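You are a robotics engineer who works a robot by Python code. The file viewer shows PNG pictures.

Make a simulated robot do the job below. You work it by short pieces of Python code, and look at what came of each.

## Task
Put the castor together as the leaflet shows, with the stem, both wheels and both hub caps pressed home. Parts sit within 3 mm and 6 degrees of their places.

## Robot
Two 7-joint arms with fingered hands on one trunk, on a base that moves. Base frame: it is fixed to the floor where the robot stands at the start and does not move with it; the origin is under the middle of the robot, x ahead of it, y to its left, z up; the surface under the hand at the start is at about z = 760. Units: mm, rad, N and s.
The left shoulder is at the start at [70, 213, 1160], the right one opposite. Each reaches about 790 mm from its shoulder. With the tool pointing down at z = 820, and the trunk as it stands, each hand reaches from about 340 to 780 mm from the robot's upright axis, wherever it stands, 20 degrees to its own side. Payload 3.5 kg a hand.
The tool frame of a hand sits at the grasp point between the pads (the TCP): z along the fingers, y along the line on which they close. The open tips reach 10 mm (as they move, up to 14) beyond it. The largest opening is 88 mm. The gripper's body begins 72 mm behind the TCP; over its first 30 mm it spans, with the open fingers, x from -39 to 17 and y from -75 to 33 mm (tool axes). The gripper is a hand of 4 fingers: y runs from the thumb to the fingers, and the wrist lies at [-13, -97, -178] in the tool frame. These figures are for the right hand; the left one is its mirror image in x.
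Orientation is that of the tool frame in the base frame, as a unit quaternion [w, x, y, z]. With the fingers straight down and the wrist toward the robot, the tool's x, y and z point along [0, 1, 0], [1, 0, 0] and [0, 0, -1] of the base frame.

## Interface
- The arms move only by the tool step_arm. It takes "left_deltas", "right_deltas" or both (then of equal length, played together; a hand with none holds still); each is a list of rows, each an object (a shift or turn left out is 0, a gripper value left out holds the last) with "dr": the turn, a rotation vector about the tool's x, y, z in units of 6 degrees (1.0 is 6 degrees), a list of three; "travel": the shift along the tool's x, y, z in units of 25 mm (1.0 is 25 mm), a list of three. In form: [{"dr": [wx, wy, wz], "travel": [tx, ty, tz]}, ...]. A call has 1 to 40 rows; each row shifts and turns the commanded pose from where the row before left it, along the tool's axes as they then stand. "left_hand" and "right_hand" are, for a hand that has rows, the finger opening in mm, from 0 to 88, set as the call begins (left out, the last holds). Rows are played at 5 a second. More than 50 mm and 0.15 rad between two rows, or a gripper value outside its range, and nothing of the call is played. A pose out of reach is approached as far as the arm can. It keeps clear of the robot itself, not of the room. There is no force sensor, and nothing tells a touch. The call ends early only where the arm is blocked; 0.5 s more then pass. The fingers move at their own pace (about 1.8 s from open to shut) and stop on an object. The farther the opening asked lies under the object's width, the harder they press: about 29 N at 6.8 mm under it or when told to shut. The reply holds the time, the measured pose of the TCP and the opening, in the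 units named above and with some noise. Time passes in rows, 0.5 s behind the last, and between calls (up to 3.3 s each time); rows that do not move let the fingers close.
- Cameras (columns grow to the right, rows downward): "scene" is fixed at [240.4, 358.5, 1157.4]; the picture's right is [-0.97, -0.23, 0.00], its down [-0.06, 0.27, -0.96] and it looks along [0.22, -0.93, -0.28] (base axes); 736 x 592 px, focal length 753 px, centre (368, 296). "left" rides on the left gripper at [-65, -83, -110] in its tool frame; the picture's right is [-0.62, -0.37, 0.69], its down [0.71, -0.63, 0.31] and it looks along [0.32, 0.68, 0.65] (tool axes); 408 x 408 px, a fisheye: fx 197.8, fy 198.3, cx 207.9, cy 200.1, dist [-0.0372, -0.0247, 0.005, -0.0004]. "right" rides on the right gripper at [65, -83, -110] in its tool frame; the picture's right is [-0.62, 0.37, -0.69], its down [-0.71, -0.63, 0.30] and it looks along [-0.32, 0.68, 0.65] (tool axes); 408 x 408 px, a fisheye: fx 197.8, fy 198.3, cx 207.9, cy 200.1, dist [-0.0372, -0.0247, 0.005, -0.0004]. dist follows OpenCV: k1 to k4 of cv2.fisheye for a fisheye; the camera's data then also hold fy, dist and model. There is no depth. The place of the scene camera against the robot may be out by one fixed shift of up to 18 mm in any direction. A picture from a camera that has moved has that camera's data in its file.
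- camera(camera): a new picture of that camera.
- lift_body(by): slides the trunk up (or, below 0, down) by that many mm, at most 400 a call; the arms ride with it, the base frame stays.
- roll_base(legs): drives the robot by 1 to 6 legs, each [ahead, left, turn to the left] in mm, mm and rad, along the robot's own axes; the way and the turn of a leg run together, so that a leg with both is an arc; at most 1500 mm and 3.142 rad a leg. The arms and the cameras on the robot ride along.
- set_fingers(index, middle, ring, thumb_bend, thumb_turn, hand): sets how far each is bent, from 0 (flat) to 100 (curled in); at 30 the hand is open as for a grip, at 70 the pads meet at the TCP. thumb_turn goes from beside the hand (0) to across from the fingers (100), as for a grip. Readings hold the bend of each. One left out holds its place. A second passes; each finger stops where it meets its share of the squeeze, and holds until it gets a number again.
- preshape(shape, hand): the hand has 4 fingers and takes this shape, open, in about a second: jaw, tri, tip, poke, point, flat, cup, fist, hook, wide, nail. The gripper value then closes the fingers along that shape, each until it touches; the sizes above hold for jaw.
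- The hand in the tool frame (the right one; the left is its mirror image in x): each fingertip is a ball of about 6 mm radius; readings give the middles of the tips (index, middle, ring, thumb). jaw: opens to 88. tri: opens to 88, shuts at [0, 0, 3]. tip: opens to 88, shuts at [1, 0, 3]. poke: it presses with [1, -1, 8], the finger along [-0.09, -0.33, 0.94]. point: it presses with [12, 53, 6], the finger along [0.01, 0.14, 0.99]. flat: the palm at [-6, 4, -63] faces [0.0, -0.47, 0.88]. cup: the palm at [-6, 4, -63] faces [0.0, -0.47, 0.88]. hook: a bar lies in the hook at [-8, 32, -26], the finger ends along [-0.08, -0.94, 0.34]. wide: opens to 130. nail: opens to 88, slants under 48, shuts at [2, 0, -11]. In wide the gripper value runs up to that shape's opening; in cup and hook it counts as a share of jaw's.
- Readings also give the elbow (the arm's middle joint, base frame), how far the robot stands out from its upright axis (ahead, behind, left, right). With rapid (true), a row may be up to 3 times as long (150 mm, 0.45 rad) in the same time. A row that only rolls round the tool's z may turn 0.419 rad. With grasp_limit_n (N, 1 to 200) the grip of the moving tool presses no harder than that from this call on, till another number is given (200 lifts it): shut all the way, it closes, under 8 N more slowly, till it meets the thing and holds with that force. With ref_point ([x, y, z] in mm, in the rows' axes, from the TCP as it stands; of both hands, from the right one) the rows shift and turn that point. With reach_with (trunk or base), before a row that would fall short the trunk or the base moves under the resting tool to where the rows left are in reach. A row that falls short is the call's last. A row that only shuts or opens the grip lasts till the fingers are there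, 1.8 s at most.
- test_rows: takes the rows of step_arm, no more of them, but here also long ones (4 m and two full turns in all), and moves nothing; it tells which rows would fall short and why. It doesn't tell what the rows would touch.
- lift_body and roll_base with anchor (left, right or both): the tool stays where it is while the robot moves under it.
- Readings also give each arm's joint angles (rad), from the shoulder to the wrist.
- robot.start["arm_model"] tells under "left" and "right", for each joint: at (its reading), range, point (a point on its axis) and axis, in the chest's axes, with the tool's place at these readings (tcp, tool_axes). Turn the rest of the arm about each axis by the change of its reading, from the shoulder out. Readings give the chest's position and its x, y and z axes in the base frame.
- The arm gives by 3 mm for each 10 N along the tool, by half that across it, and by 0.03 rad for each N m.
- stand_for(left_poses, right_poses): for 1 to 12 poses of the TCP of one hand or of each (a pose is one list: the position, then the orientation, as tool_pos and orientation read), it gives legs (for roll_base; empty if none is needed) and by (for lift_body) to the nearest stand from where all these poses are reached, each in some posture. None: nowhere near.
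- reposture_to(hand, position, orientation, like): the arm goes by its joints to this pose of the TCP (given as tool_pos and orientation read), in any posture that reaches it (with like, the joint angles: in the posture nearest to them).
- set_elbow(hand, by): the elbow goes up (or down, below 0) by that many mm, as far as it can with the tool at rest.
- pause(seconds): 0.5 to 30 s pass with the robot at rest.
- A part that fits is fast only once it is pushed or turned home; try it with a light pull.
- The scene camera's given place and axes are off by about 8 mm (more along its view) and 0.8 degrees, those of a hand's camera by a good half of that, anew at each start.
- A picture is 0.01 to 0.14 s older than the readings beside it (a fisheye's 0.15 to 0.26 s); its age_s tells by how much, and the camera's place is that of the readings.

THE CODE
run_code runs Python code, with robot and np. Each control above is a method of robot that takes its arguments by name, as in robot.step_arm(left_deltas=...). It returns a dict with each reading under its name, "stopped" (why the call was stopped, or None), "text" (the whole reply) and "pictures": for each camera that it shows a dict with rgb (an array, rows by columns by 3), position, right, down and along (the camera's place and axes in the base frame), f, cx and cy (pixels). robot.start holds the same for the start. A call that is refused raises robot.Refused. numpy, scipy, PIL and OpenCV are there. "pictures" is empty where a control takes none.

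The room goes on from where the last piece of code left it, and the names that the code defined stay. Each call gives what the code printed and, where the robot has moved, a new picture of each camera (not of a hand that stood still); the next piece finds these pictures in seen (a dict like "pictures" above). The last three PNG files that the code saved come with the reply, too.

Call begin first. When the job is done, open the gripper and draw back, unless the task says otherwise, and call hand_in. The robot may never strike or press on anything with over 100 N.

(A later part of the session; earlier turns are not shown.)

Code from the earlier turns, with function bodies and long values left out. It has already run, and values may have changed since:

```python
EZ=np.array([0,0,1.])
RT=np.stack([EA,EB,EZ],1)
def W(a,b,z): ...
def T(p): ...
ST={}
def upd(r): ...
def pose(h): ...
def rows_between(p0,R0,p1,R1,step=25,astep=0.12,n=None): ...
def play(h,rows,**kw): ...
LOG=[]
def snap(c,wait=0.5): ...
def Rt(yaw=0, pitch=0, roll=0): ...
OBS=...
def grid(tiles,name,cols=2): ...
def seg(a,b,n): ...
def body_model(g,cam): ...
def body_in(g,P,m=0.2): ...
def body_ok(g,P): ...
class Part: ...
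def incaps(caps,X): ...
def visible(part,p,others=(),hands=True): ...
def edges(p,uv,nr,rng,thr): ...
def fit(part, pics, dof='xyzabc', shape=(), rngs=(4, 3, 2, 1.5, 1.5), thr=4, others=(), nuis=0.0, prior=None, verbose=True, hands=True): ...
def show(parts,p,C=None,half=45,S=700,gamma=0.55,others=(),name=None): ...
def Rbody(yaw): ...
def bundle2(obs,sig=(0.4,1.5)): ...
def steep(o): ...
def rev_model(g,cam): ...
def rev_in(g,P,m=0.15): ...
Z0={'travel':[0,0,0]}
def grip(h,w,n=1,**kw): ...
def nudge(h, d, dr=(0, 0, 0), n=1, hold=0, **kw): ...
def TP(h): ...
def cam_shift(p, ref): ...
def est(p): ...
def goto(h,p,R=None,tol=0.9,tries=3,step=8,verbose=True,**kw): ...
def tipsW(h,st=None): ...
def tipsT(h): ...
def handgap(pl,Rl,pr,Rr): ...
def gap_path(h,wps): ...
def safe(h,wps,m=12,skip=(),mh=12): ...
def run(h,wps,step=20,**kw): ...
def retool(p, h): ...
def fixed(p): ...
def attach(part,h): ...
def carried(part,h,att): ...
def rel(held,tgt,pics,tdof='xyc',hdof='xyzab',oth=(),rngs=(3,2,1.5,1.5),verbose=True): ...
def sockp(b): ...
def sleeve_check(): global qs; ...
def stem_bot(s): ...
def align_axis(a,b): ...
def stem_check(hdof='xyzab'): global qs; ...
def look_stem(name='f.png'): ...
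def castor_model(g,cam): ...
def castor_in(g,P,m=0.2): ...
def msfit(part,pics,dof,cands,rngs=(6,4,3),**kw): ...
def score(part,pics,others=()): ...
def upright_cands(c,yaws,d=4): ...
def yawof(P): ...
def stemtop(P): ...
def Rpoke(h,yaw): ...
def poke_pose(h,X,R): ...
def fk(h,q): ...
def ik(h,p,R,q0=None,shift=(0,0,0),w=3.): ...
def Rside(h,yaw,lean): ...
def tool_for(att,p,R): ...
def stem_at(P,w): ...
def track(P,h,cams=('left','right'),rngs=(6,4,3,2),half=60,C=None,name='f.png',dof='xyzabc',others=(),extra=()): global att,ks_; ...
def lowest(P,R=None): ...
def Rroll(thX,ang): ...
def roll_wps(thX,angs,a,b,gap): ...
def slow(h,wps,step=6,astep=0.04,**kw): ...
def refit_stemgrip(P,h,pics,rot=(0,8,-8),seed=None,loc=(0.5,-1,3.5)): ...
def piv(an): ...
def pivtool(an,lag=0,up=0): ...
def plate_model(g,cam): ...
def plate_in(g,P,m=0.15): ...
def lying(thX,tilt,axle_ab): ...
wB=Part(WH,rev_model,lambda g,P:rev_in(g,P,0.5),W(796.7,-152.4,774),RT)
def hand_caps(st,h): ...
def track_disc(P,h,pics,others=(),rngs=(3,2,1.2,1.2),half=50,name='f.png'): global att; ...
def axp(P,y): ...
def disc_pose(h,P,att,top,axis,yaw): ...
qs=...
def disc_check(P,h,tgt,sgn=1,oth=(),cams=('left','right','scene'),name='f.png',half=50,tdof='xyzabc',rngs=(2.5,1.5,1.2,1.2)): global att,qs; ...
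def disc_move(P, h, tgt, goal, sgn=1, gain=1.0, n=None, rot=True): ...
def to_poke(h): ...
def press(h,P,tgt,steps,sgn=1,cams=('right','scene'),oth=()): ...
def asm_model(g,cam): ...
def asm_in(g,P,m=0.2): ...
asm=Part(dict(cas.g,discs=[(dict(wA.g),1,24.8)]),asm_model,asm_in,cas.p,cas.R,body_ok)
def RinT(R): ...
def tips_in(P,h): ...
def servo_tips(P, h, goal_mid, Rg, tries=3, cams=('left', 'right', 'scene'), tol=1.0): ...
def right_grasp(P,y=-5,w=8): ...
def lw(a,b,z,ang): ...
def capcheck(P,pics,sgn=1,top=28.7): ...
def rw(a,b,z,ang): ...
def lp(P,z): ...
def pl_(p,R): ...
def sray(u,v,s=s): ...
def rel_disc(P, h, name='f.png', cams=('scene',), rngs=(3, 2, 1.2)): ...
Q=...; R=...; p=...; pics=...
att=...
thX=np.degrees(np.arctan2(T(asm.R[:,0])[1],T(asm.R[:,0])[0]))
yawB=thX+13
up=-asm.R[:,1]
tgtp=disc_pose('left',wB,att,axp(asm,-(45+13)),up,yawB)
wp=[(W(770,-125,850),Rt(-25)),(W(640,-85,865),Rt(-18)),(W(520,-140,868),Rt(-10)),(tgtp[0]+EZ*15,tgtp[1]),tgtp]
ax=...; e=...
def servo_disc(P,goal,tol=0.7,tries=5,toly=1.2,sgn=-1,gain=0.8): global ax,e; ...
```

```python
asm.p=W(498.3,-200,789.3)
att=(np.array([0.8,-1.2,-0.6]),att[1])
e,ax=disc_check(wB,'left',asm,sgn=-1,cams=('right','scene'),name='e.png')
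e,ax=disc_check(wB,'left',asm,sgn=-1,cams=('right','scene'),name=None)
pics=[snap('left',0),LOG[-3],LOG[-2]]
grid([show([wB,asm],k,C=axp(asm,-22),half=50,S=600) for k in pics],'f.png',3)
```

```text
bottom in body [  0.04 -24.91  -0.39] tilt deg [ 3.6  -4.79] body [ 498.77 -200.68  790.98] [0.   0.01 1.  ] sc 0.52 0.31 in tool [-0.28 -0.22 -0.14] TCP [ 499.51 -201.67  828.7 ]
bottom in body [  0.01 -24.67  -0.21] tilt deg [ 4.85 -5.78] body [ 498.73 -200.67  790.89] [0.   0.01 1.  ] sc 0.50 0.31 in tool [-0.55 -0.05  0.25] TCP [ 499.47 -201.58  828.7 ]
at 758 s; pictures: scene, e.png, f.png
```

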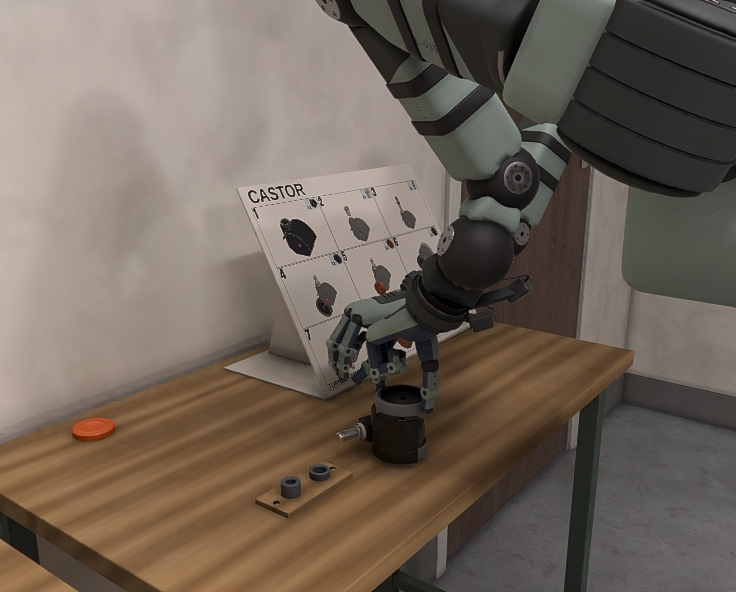

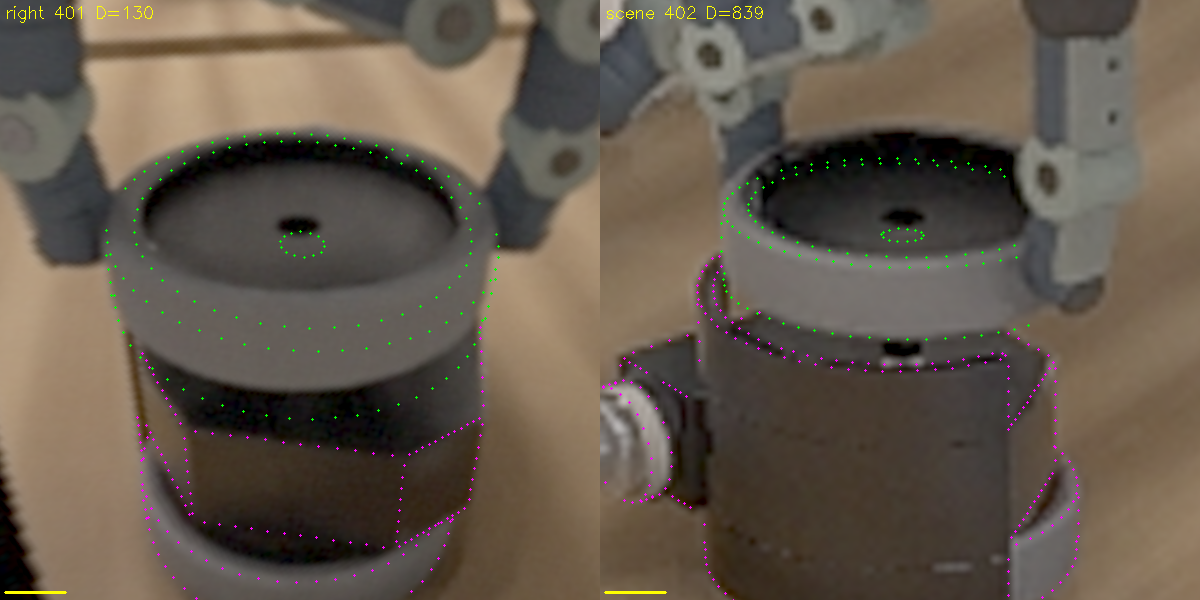

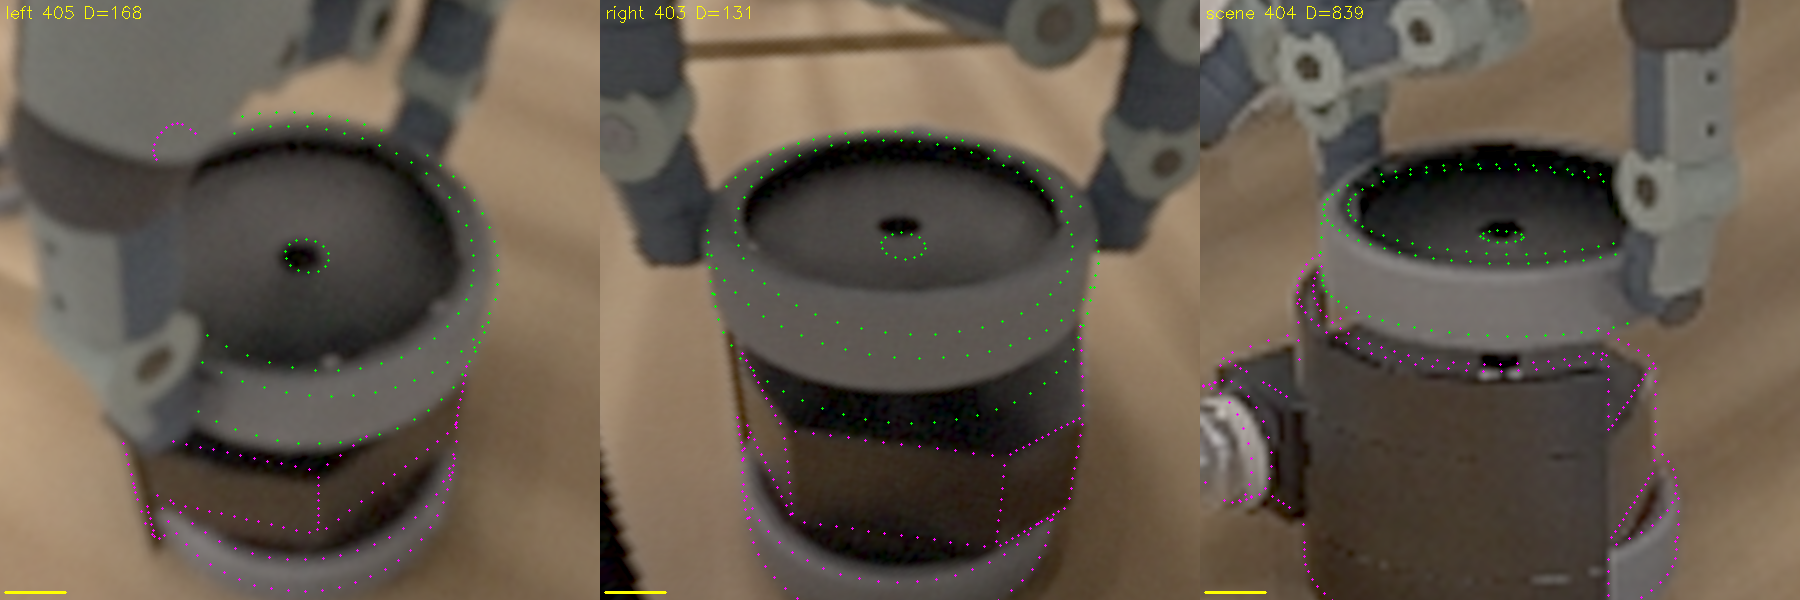

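```python
def dcheck(P,h,tgt,sgn=-1,cams=('right','scene'),name='f.png',half=45,spread=1.5,tilt=True):
    # body from the fixed views; the disc by multi-start
    global att,qs
    pics=[snap(c,0.5 if i==0 else 0) for i,c in enumerate(cams)]
    if h: carried(P,h,att)
    fit(tgt,pics,nuis=1,others=[P],rngs=(3,2,1.5),verbose=False); qs=[fixed(k) for k in pics]
    up=tgt.R[:,1]*sgn; R0=align_axis(P.R[:,2],up)@P.R; best=None
    for d in [(0,0,0),(0,0,spread),(0,0,-spread),(spread,0,0),(-spread,0,0),(0,spread,0),(0,-spread,0),(0,0,2*spread)]:
        a=P.copy(); a.p=P.p+W(*d); a.R=R0.copy()
        fit(a,qs,dof='xyz',others=[tgt],rngs=(2,1.5),verbose=False)
        if tilt: fit(a,qs,dof='xyzab',others=[tgt],rngs=(1.5,1.2),verbose=False)
        s=score(a,qs,[tgt])
        if best is None or s>best[0]: best=(s,a)
    P.p,P.R=best[1].p,best[1].R
    if h: att=attach(P,h)
    e=tgt.R.T@(P.p-P.R[:,2]*P.g['t']-tgt.p); ax=tgt.R.T@P.R[:,2]
    print('bottom in body',e,'tilt deg',np.degrees(ax[[0,2]]),'body',T(tgt.p),T(up),'sc %.2f %.2f'%(score(tgt,qs,[P]),best[0]),('in tool %s TCP %s w %s'%(att[0],TP(h),ST[h+'_gripper_width'])) if h else '')
    if name: grid([show([P,tgt],k,C=axp(tgt,22*sgn),half=half,S=750) for k in qs],name,len(qs))
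    return e,ax
att=(np.array([-0.06,-1.06,-3.0]),att[1])
e,ax=dcheck(wB,'left',asm)
```

```text
bottom in body [ -0.15 -27.6   -0.58] tilt deg [-0.05 -0.31] body [ 498.67 -200.86  791.21] [0.   0.01 1.  ] sc 0.52 0.54 in tool [ 0.43 -1.06 -3.13] TCP [ 499.51 -201.67  828.7 ] w 56.7
at 759 s; pictures: scene, f.png
```

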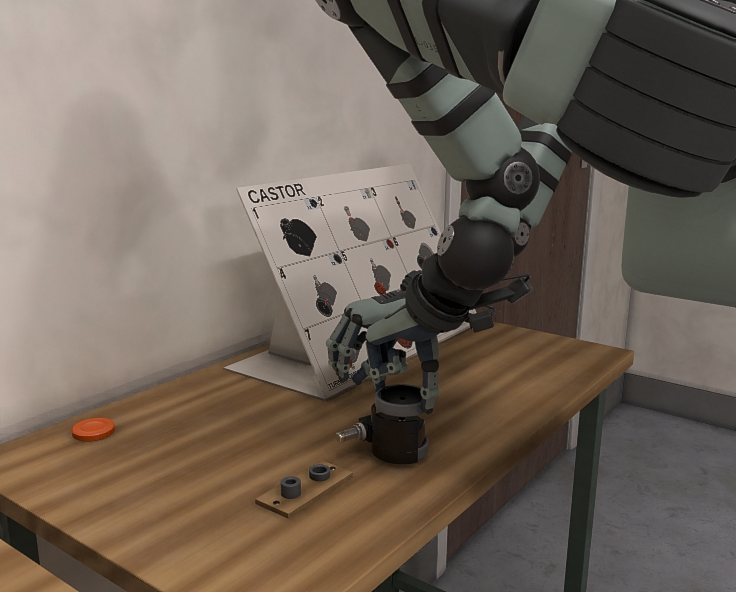

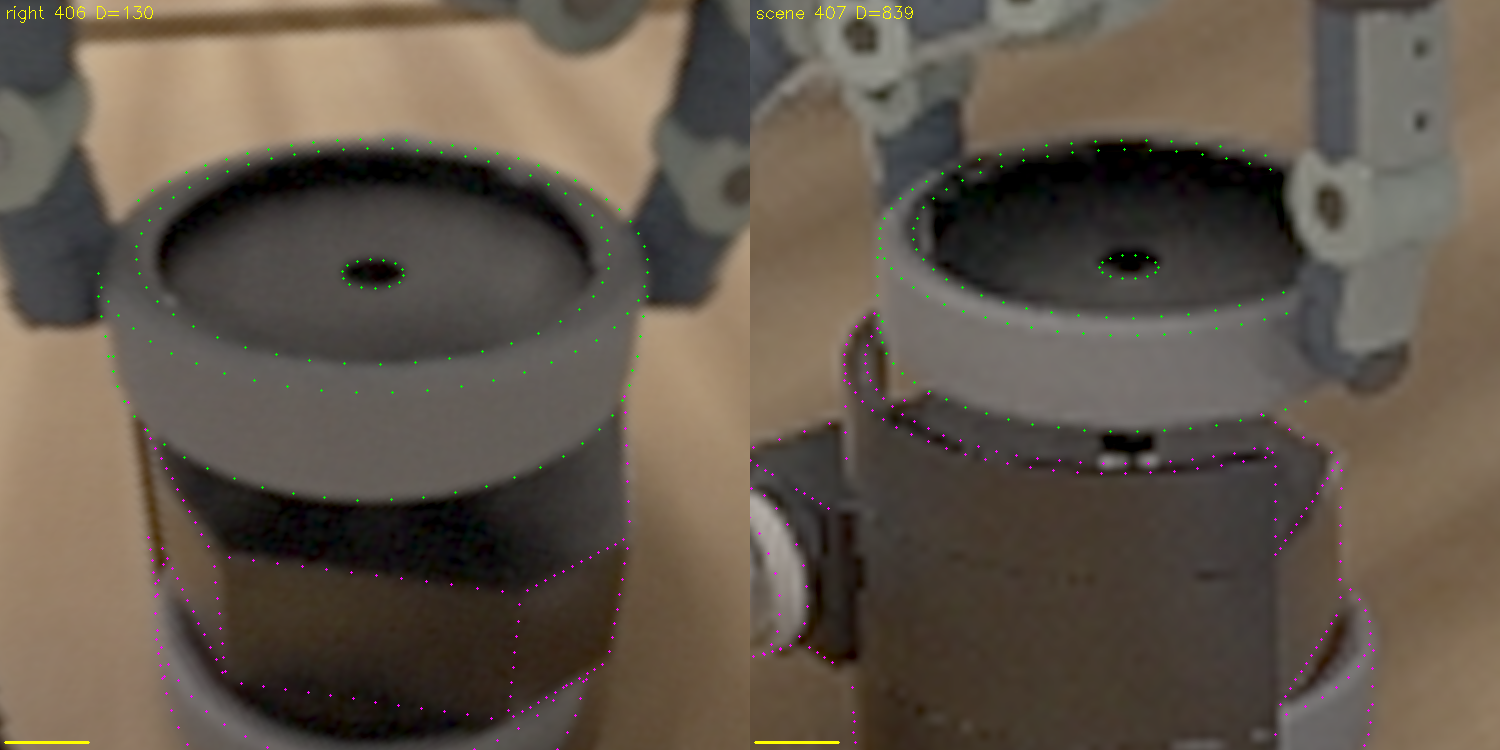

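```python
def servo_disc(P,goal,tol=0.7,tries=5,toly=1.2,sgn=-1,gain=0.75):
    global e,ax
    for i in range(tries):
        d=np.array(goal)-e
        if i>0 and np.hypot(d[0],d[2])<tol and abs(d[1])<toly: return True
        big=np.linalg.norm(d)>3
        r=disc_move(P,'left',asm,goal,sgn=sgn,gain=1.0 if big else gain,rot=False)
        if r.get('stopped'): return False
        e,ax=dcheck(P,'left',asm,sgn=sgn)
        if np.degrees(np.hypot(ax[0],ax[2]))>2.5: print('tilted'); return False
    d=np.array(goal)-e
    return bool(np.hypot(d[0],d[2])<tol and abs(d[1])<toly)
print(servo_disc(wB,(0,-22.6,-0.3),tol=0.6,toly=1.0))
```

```text
bottom in body [  0.25 -22.96  -0.12] tilt deg [-0.22  0.51] body [ 498.71 -200.64  790.96] [-0.    0.01  1.  ] sc 0.51 0.56 in tool [ 0.6  -1.16 -2.34] TCP [ 499.85 -201.2   824.6 ] w 58.5
True
at 761 s; pictures: scene, left, f.png
```

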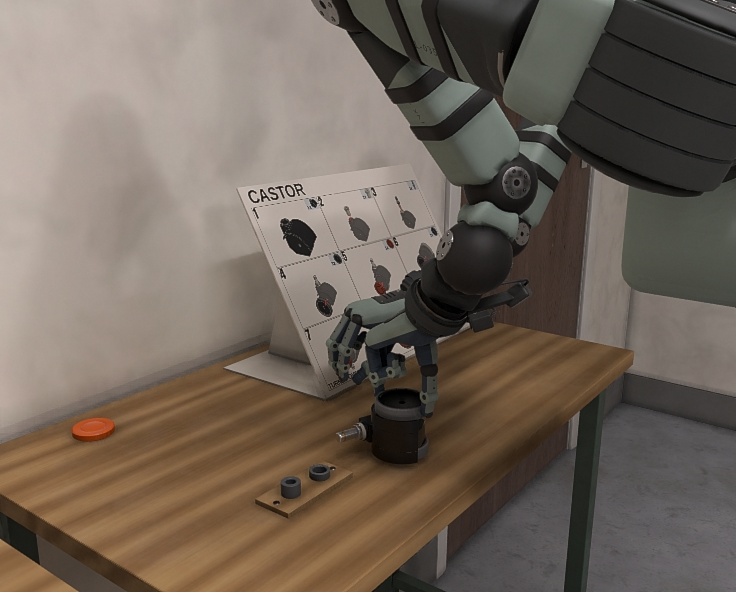

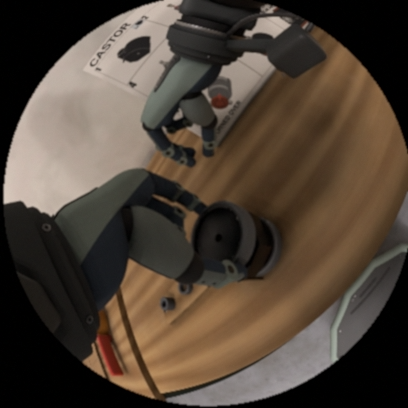

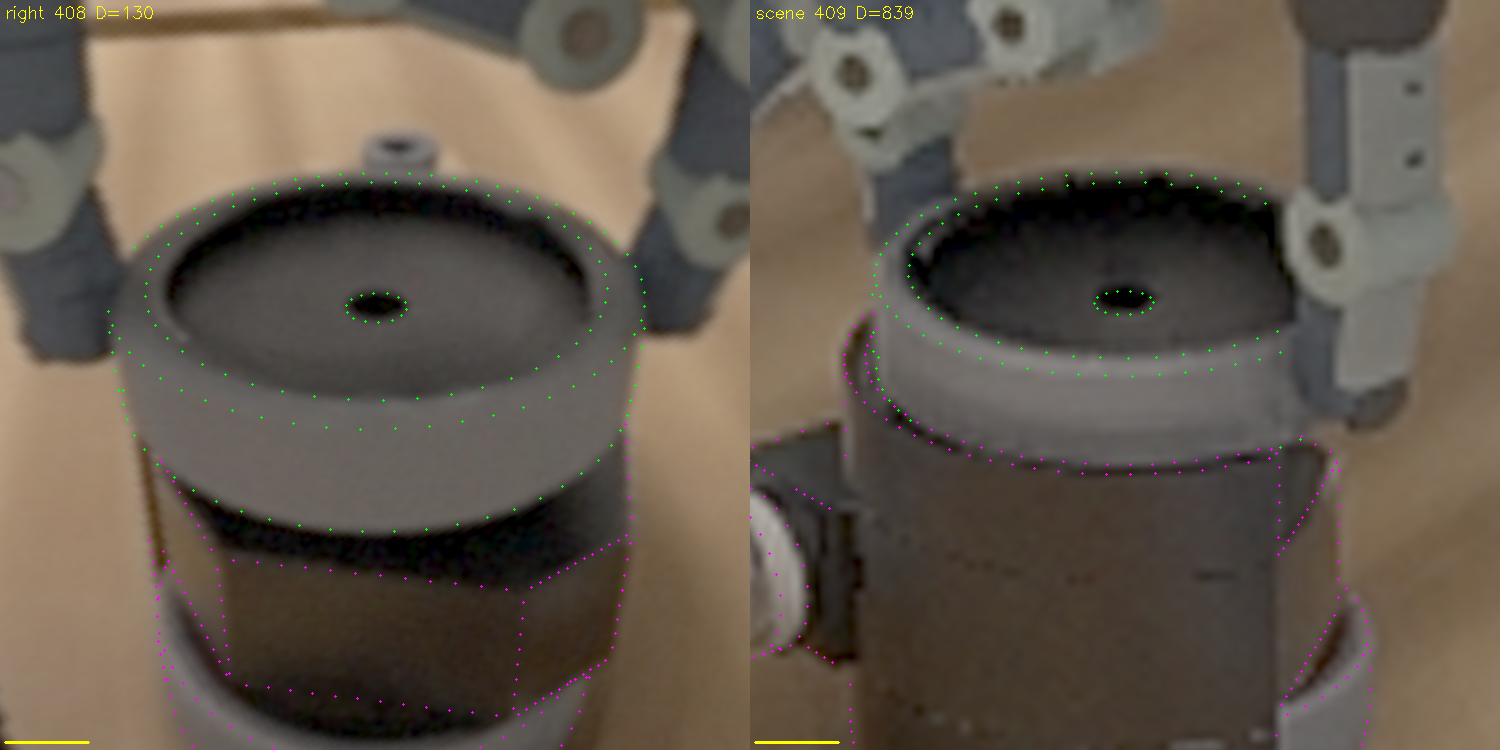

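```python
for y in(-18.3,-14.5):
    disc_move(wB,'left',asm,(0,y,0),sgn=-1,n=3,rot=False)
    e,ax=dcheck(wB,'left',asm,name='e.png' if y<-18 else 'f.png')
    if abs(e[1]-y)>1.6 or np.degrees(np.hypot(ax[0],ax[2]))>2.5: print('halt'); break
```

```text
bottom in body [ -0.19 -17.81  -0.36] tilt deg [-0.15  0.78] body [ 498.46 -201.26  791.9 ] [-0.  0.  1.] sc 0.52 0.52 in tool [-1.41  0.55 -1.99] TCP [ 497.77 -199.91  820.7 ] w 57.4
bottom in body [ -0.14 -14.93   1.98] tilt deg [0.66 1.6 ] body [ 498.71 -200.75  790.64] [-0.02 -0.01  1.  ] sc 0.38 0.42 in tool [0.92 0.51 0.11] TCP [ 498.28 -199.58  818.7 ] w 57.4
at 764 s; pictures: scene, left, e.png, f.png
```

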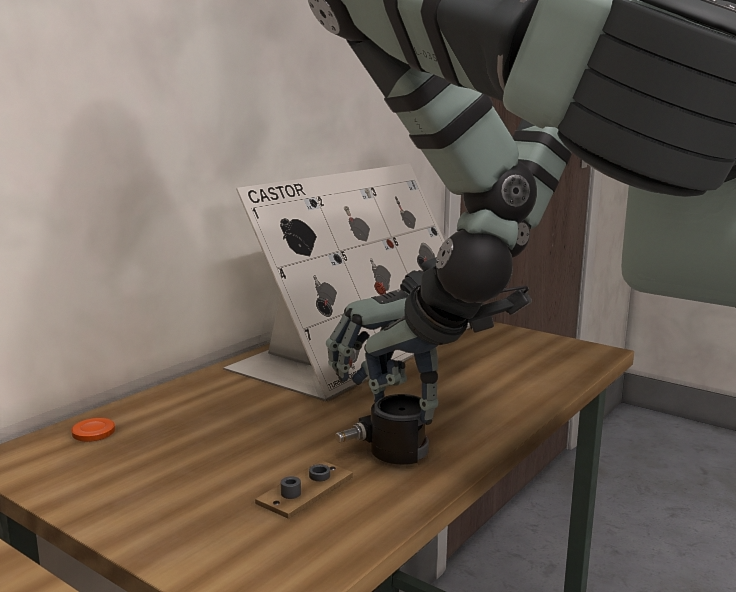

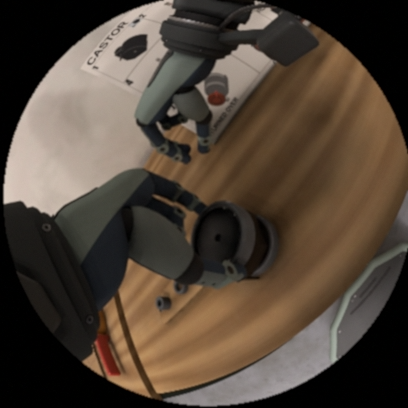

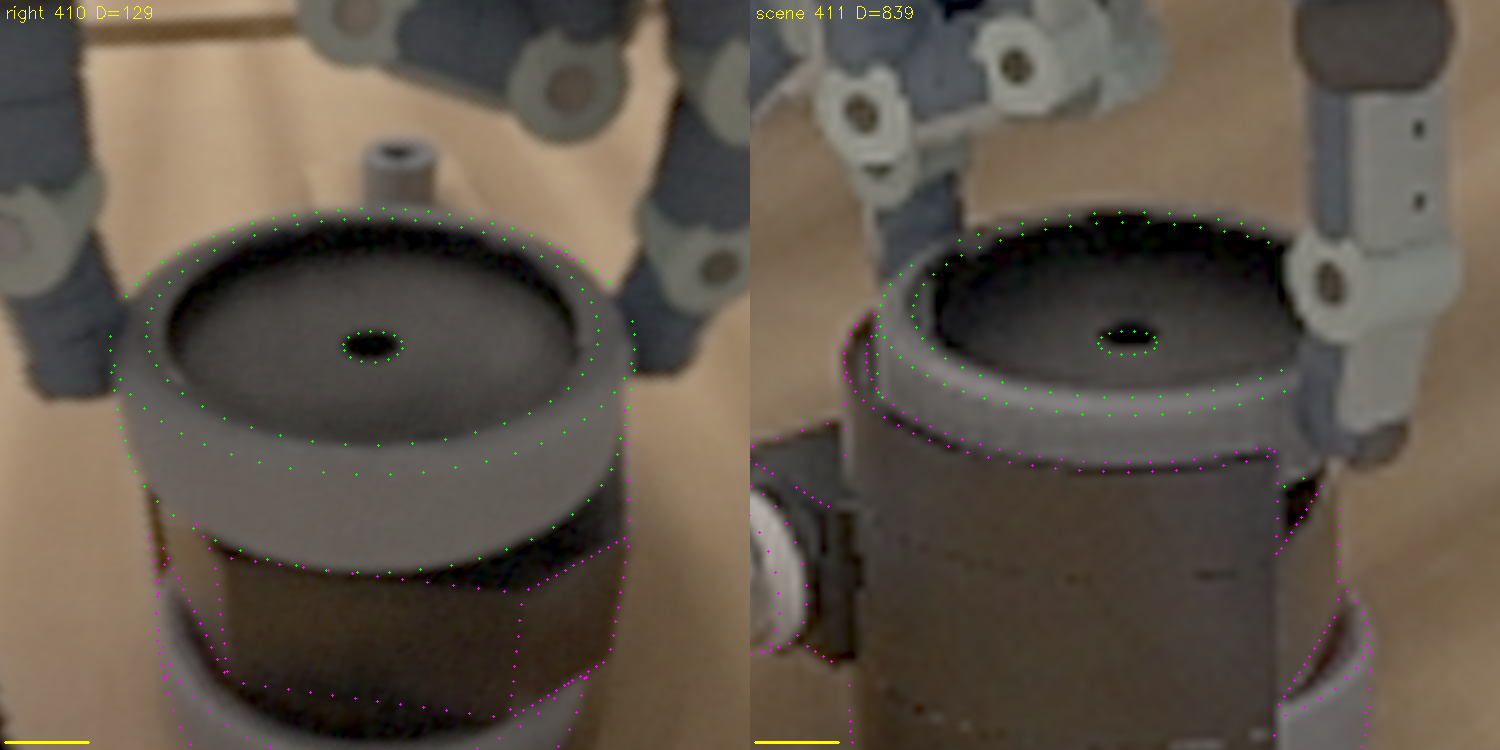

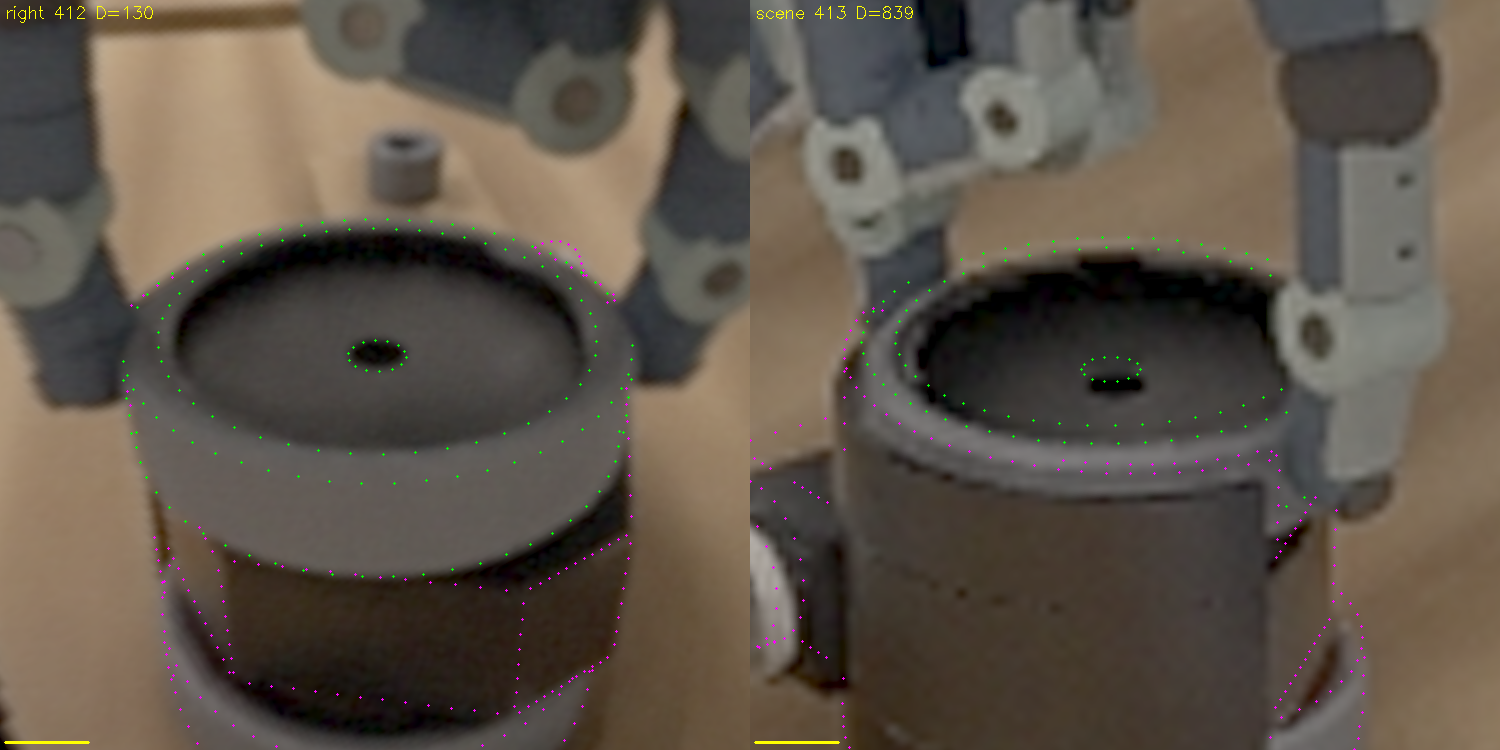

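```python
good=[LOG[410],LOG[411]]
VF={k['cam']:{f:np.array(fixed(k)[f]) for f in('position','right','down','along')} for k in good}
_a=asm.copy(); _a.p=W(498.46,-201.26,791.9); _a.R=align_axis(asm.R[:,1],-EZ)@asm.R
asm.p,asm.R=_a.p,_a.R
_snap=snap
def vsnap(c,wait=0.5):
    p=_snap(c,wait)
    if c in VF: p.update({f:v.copy() for f,v in VF[c].items()})
    return p
def dcheck(P,h,tgt,sgn=-1,cams=('right','scene'),name='f.png',half=45,spread=1.5,tilt=True,oth=()):
    global att,qs
    pics=[vsnap(c,0.5 if i==0 else 0) for i,c in enumerate(cams)]
    if h: carried(P,h,att)
    fit(tgt,pics,others=[P],rngs=(3,2),verbose=False)
    fit(tgt,pics,nuis=1,others=[P],rngs=(2,1.5),verbose=False); qs=[fixed(k) for k in pics]
    up=tgt.R[:,1]*sgn; R0=align_axis(P.R[:,2],up)@P.R; best=None
    for d in [(0,0,0),(0,0,spread),(0,0,-spread),(spread,0,0),(-spread,0,0),(0,spread,0),(0,-spread,0),(0,0,2*spread)]:
        a=P.copy(); a.p=P.p+W(*d); a.R=R0.copy()
        fit(a,qs,dof='xyz',others=[tgt],rngs=(2,1.5),verbose=False)
        if tilt: fit(a,qs,dof='xyzab',others=[tgt],rngs=(1.5,1.2),verbose=False)
        s=score(a,qs,[tgt])
        if best is None or s>best[0]: best=(s,a)
    P.p,P.R=best[1].p,best[1].R
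    if h: att=attach(P,h)
    e=tgt.R.T@(P.p-P.R[:,2]*P.g['t']-tgt.p); ax=tgt.R.T@P.R[:,2]
    print('bottom in body',e,'tilt deg',np.degrees(ax[[0,2]]),'body',T(tgt.p),T(up),'sc %.2f %.2f'%(score(tgt,qs,[P]),best[0]),('in tool %s TCP %s w %s'%(att[0],TP(h),ST[h+'_gripper_width'])) if h else '')
    if name: grid([show([P,tgt],k,C=axp(tgt,22*sgn),half=half,S=750) for k in qs],name,len(qs))
    return e,ax
att=(np.array([-0.5,0.5,-1.5]),att[1])
e,ax=dcheck(wB,'left',asm)
```

```text
bottom in body [  0.03 -15.59   0.07] tilt deg [-0.48  0.97] body [ 498.23 -200.41  791.26] [0.   0.01 1.  ] sc 0.52 0.57 in tool [-0.26  0.01 -1.04] TCP [ 498.28 -199.58  818.8 ] w 57.4
at 764 s; pictures: scene, f.png
```

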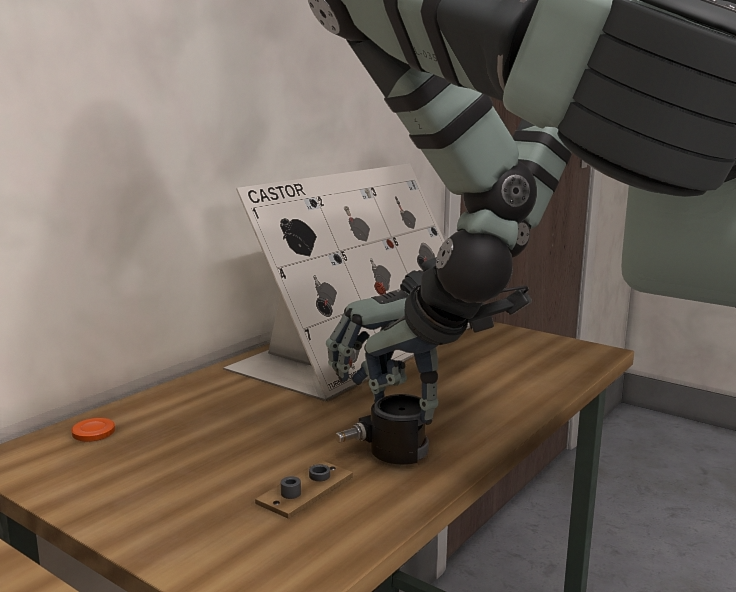

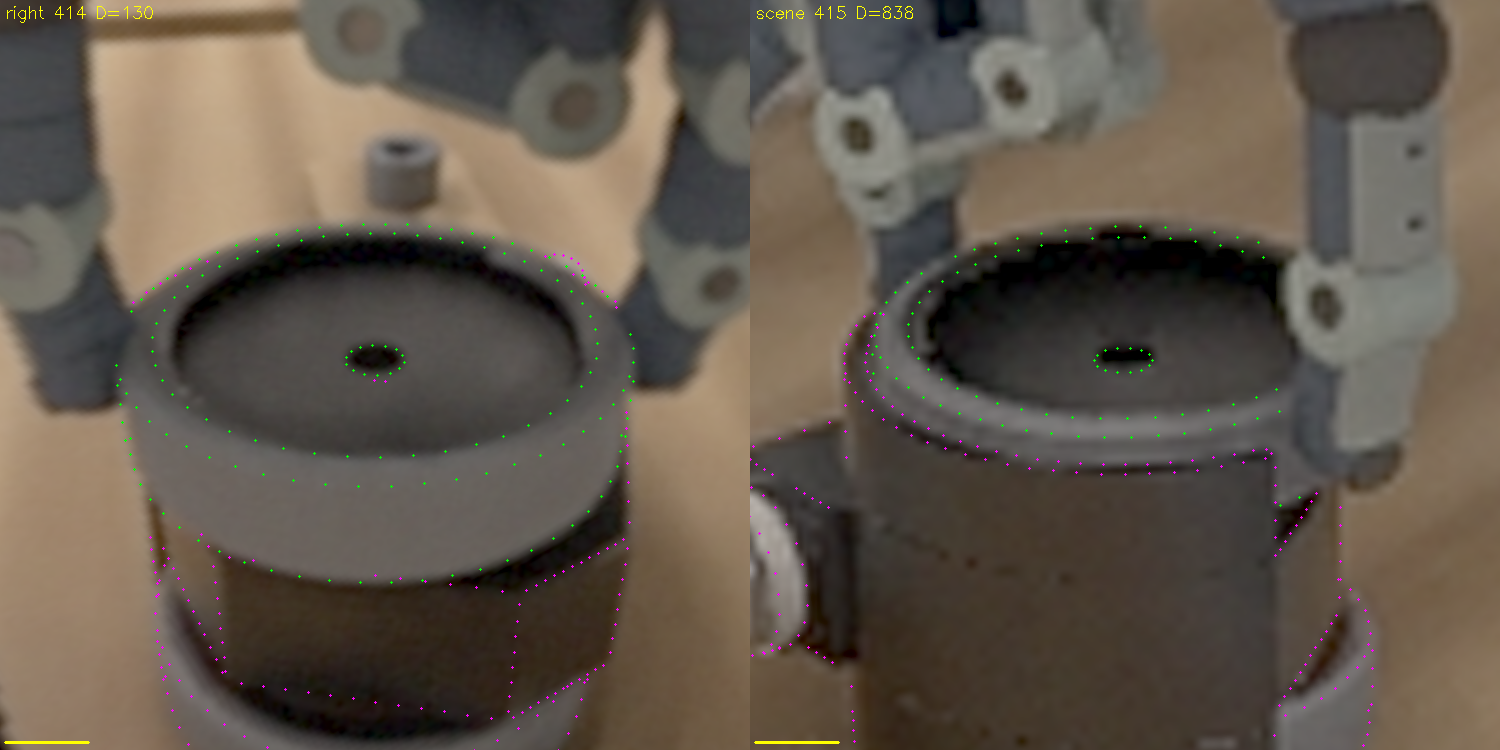

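```python
for y in(-12.8,-11.0):
    disc_move(wB,'left',asm,(0,y,0),sgn=-1,n=3,rot=False)
    e,ax=dcheck(wB,'left',asm,name='e.png' if y<-12 else 'f.png')
    if abs(e[1]-y)>2 or np.degrees(np.hypot(ax[0],ax[2]))>2.5: print('halt'); break
```

```text
bottom in body [  0.36 -11.68  -0.22] tilt deg [-0.11  1.12] body [ 497.85 -200.7   792.77] [0.01 0.02 1.  ] sc 0.50 0.50 in tool [-0.33  0.95 -2.13] TCP [ 497.45 -199.94  815.3 ] w 56.9
bottom in body [  0.76 -11.49  -0.21] tilt deg [-0.03  0.74] body [ 497.65 -201.    792.77] [0.01 0.01 1.  ] sc 0.49 0.49 in tool [-1.04 -0.6  -1.46] TCP [ 499.24 -200.04  815.8 ] w 56.3
at 767 s; pictures: scene, left, e.png, f.png
```

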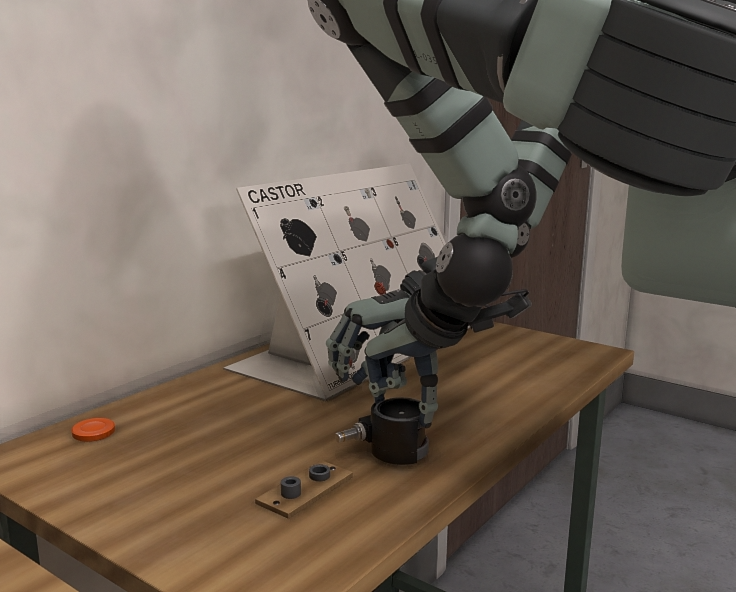

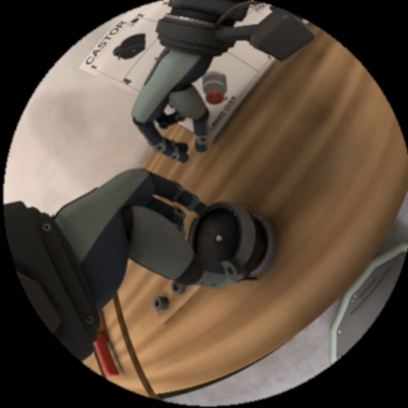

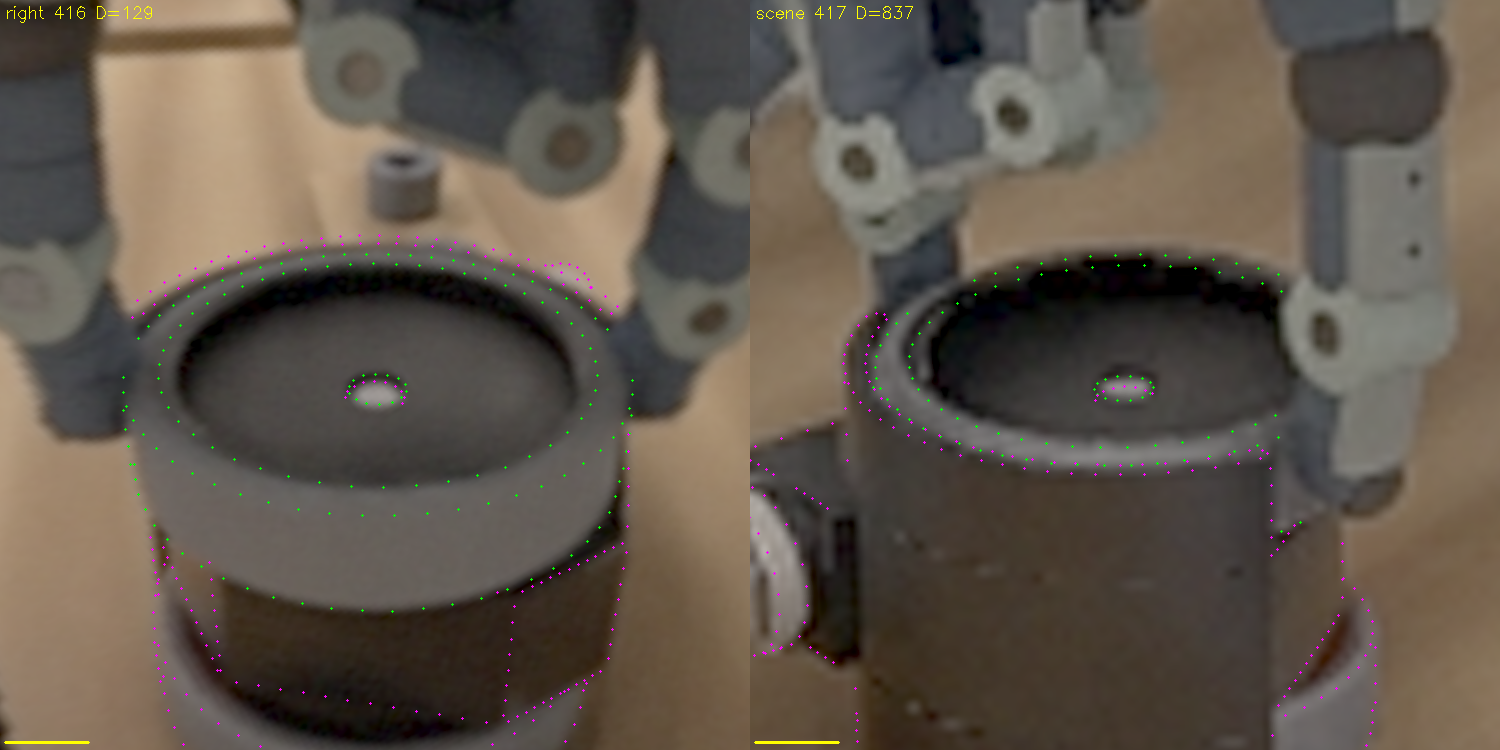

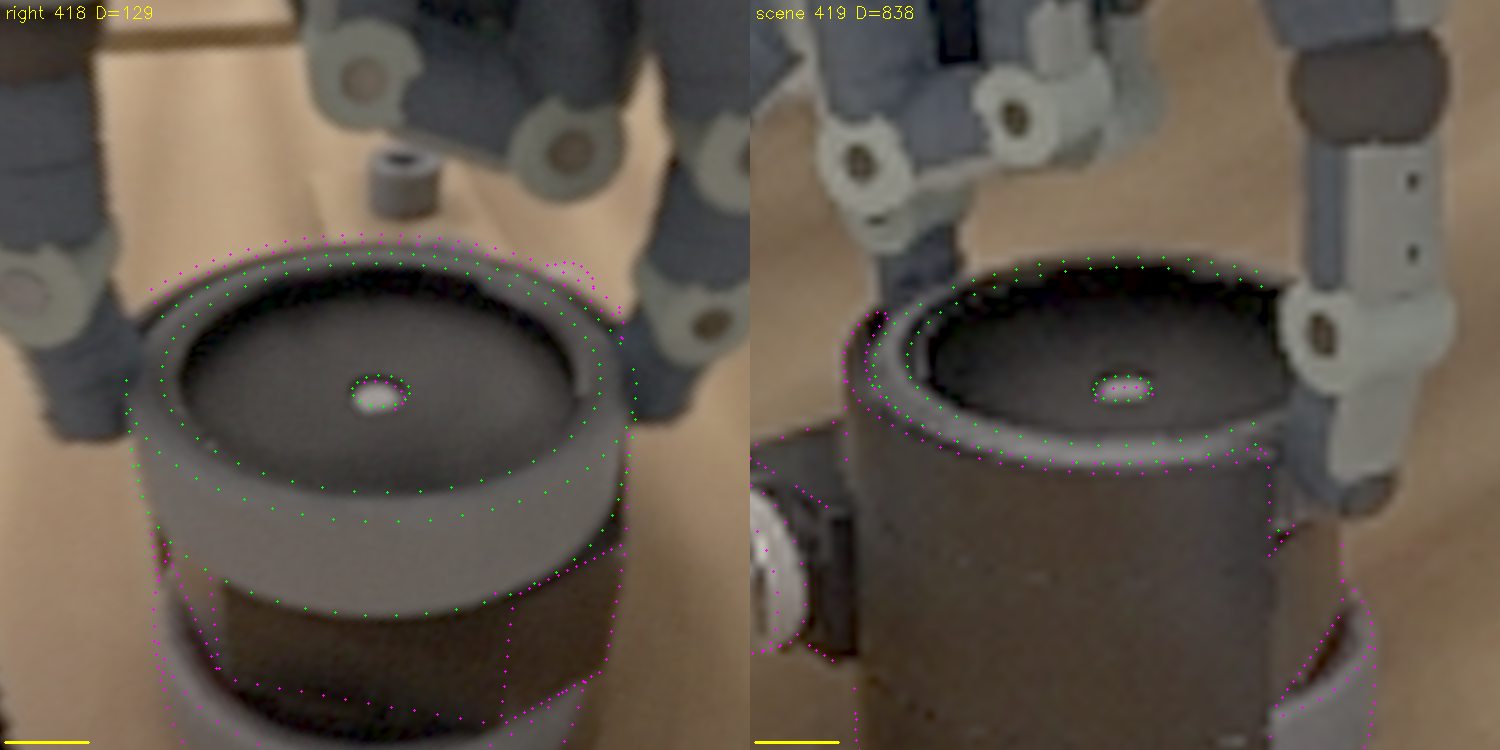

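```python
grip('left',72,n=5)
nudge('left',(0,0,45),n=8,hold=1)
e,ax=dcheck(wB,None,asm,name='e.png')
to_poke('left')
Rp=Rpoke('left',-20)
def true_pt(u,y,w):   # body point in the arm's own frame (body height pinned by the table)
    p=asm.p.copy(); p[2]=789.4; return p+RT@(align_axis(T(asm.R[:,1]),np.array([0,0,-1.]))@(RT.T@asm.R))@np.array([u,y,w])
X=true_pt(-4,-20.2,-9); print(T(X))
wp=[(poke_pose('left',X+EZ*35,Rp),Rp),(poke_pose('left',X+EZ*10,Rp),Rp)]
if safe('left',wp,skip=('body','stem'),mh=8):
    run('left',wp[:1],step=8); goto('left',*wp[1],step=5)
    e,ax=dcheck(wB,None,asm); print('tip',tipsT('left')[0])
```

```text
left ask 72 width 73.5 tips [[0.4, 41.9, 3.9], [7.4, -2.8, -39.4], [20.3, -6.2, -46.9], [0.4, -41.7, 3.5]] [37.0, 93.0, 95.0, 37.0, 99.0]
bottom in body [  0.45 -10.87  -0.02] tilt deg [-0.02 -0.4 ] body [ 497.68 -200.72  792.26] [0.01 0.   1.  ] sc 0.52 0.60 
left ask 0 width 0.0 tips [[-1.9, 0.1, 3.3], [7.1, -3.1, -39.6], [21.0, -6.9, -46.6], [-4.9, -2.8, -34.4]] [71.0, 93.0, 95.0, 100.0, 100.0]
[ 490.86 -207.82  809.6 ]
NOT OK [array([ 490.52, -205.37,  847.5 ]), array([ 490.52, -205.37,  822.5 ])] [(77.6, 'table', 0), (52.6, 'table', 0)] [(29.8, 4, 5), (46.5, 4, 5)] left hand would fall short: row 2, 3 (row 2: joint 2 at its end (1 is at the shoulder); short by 4.0 mm and 0.122 rad; another posture of the arm reaches the last pose; with reach_with the robot looks for a place from which the rows are in reach)
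at 774 s; pictures: scene, left, e.png
```

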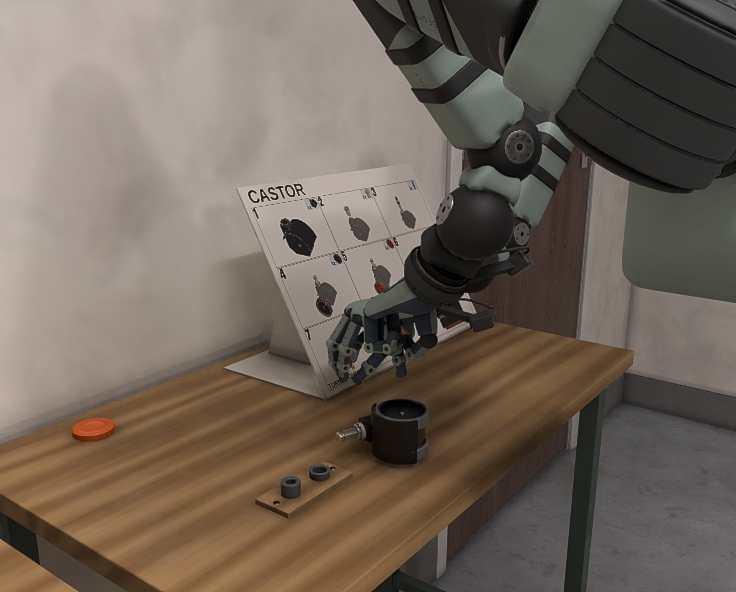

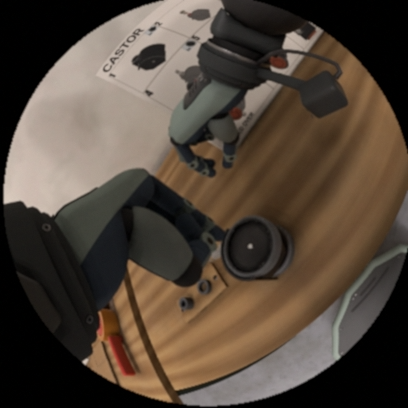

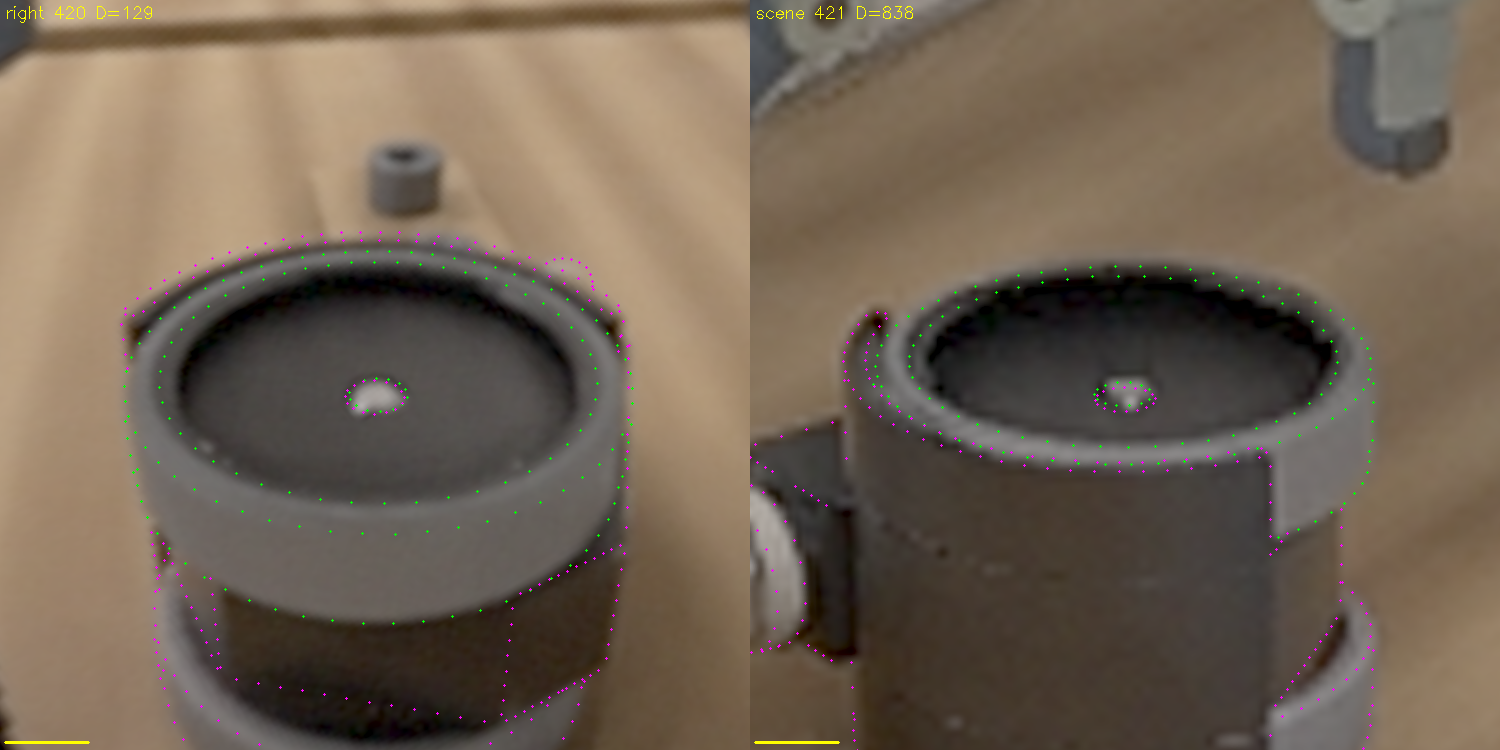

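```python
r=upd(robot.roll_base(legs=[[-100,0,0]],anchor='both'))
print(TP('left'),TP('right'),T(np.array(ST['robot x, y, heading'][:2]+[0])),ST['left_joint angles'],ST['right_joint angles'])
VF={}
asm.p[2]=789.4
asm.g['discs']=asm.g['discs'][:2]
asmB=asm.copy(); asmB.g=dict(asm.g); asmB.g['discs']=asm.g['discs']+[(asm.g['discs'][0][0],-1,24.3)]
track(asmB,None,cams=('left','right','scene'),rngs=(5,4,3,2),half=50,name='e.png',C=W(498,-200,800))
asm.p,asm.R=asmB.p.copy(),asmB.R.copy()
def setVF(pics):
    global VF
    VF={k['cam']:{f:np.array(fixed(k)[f]) for f in('position','right','down','along')} for k in pics if k['cam']!='left'}
setVF(ks_)
Rp=Rpoke('left',-25); X=true_pt(-4,-20.2,-9); print(T(X))
wp=[(poke_pose('left',X+EZ*35,Rp),Rp),(poke_pose('left',X+EZ*10,Rp),Rp),(poke_pose('left',X-EZ*10,Rp),Rp)]
safe('left',wp,skip=('body','stem'),mh=8)
```

```text
[ 500.63 -199.23  857.5 ] [ 602.23 -238.44  817.8 ] [  27.88 -240.7     0.  ] [2.025, 0.089, 0.787, 2.016, 0.808, 0.522, 0.134] [1.644, 0.302, 0.546, 1.424, -0.475, 0.07, -1.312]
fit T [ 497.78 -199.57  789.62] moved [-0.25 -0.25  0.62] turn [ 0.16  0.09 -0.25] sd [0.36 0.36 0.35 0.13 0.13 0.17] n 1060 med|r| 0.39 {}
X [ 0.94 -0.34  0.  ] Y [-0.   -0.01 -1.  ] Z [ 0.34  0.94 -0.01] score 0.52
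[ 490.99 -206.71  809.6 ]
OK [array([ 490.87, -204.24,  847.5 ]), array([ 490.87, -204.24,  822.5 ]), array([ 490.87, -204.24,  802.5 ])] [(77.6, 'table', 0), (52.6, 'table', 0), (32.6, 'table', 0)] [(28.2, 4, 5), (46.6, 6, 5), (49.9, 6, 5)] every row is in reach
at 778 s; pictures: scene, e.png
```

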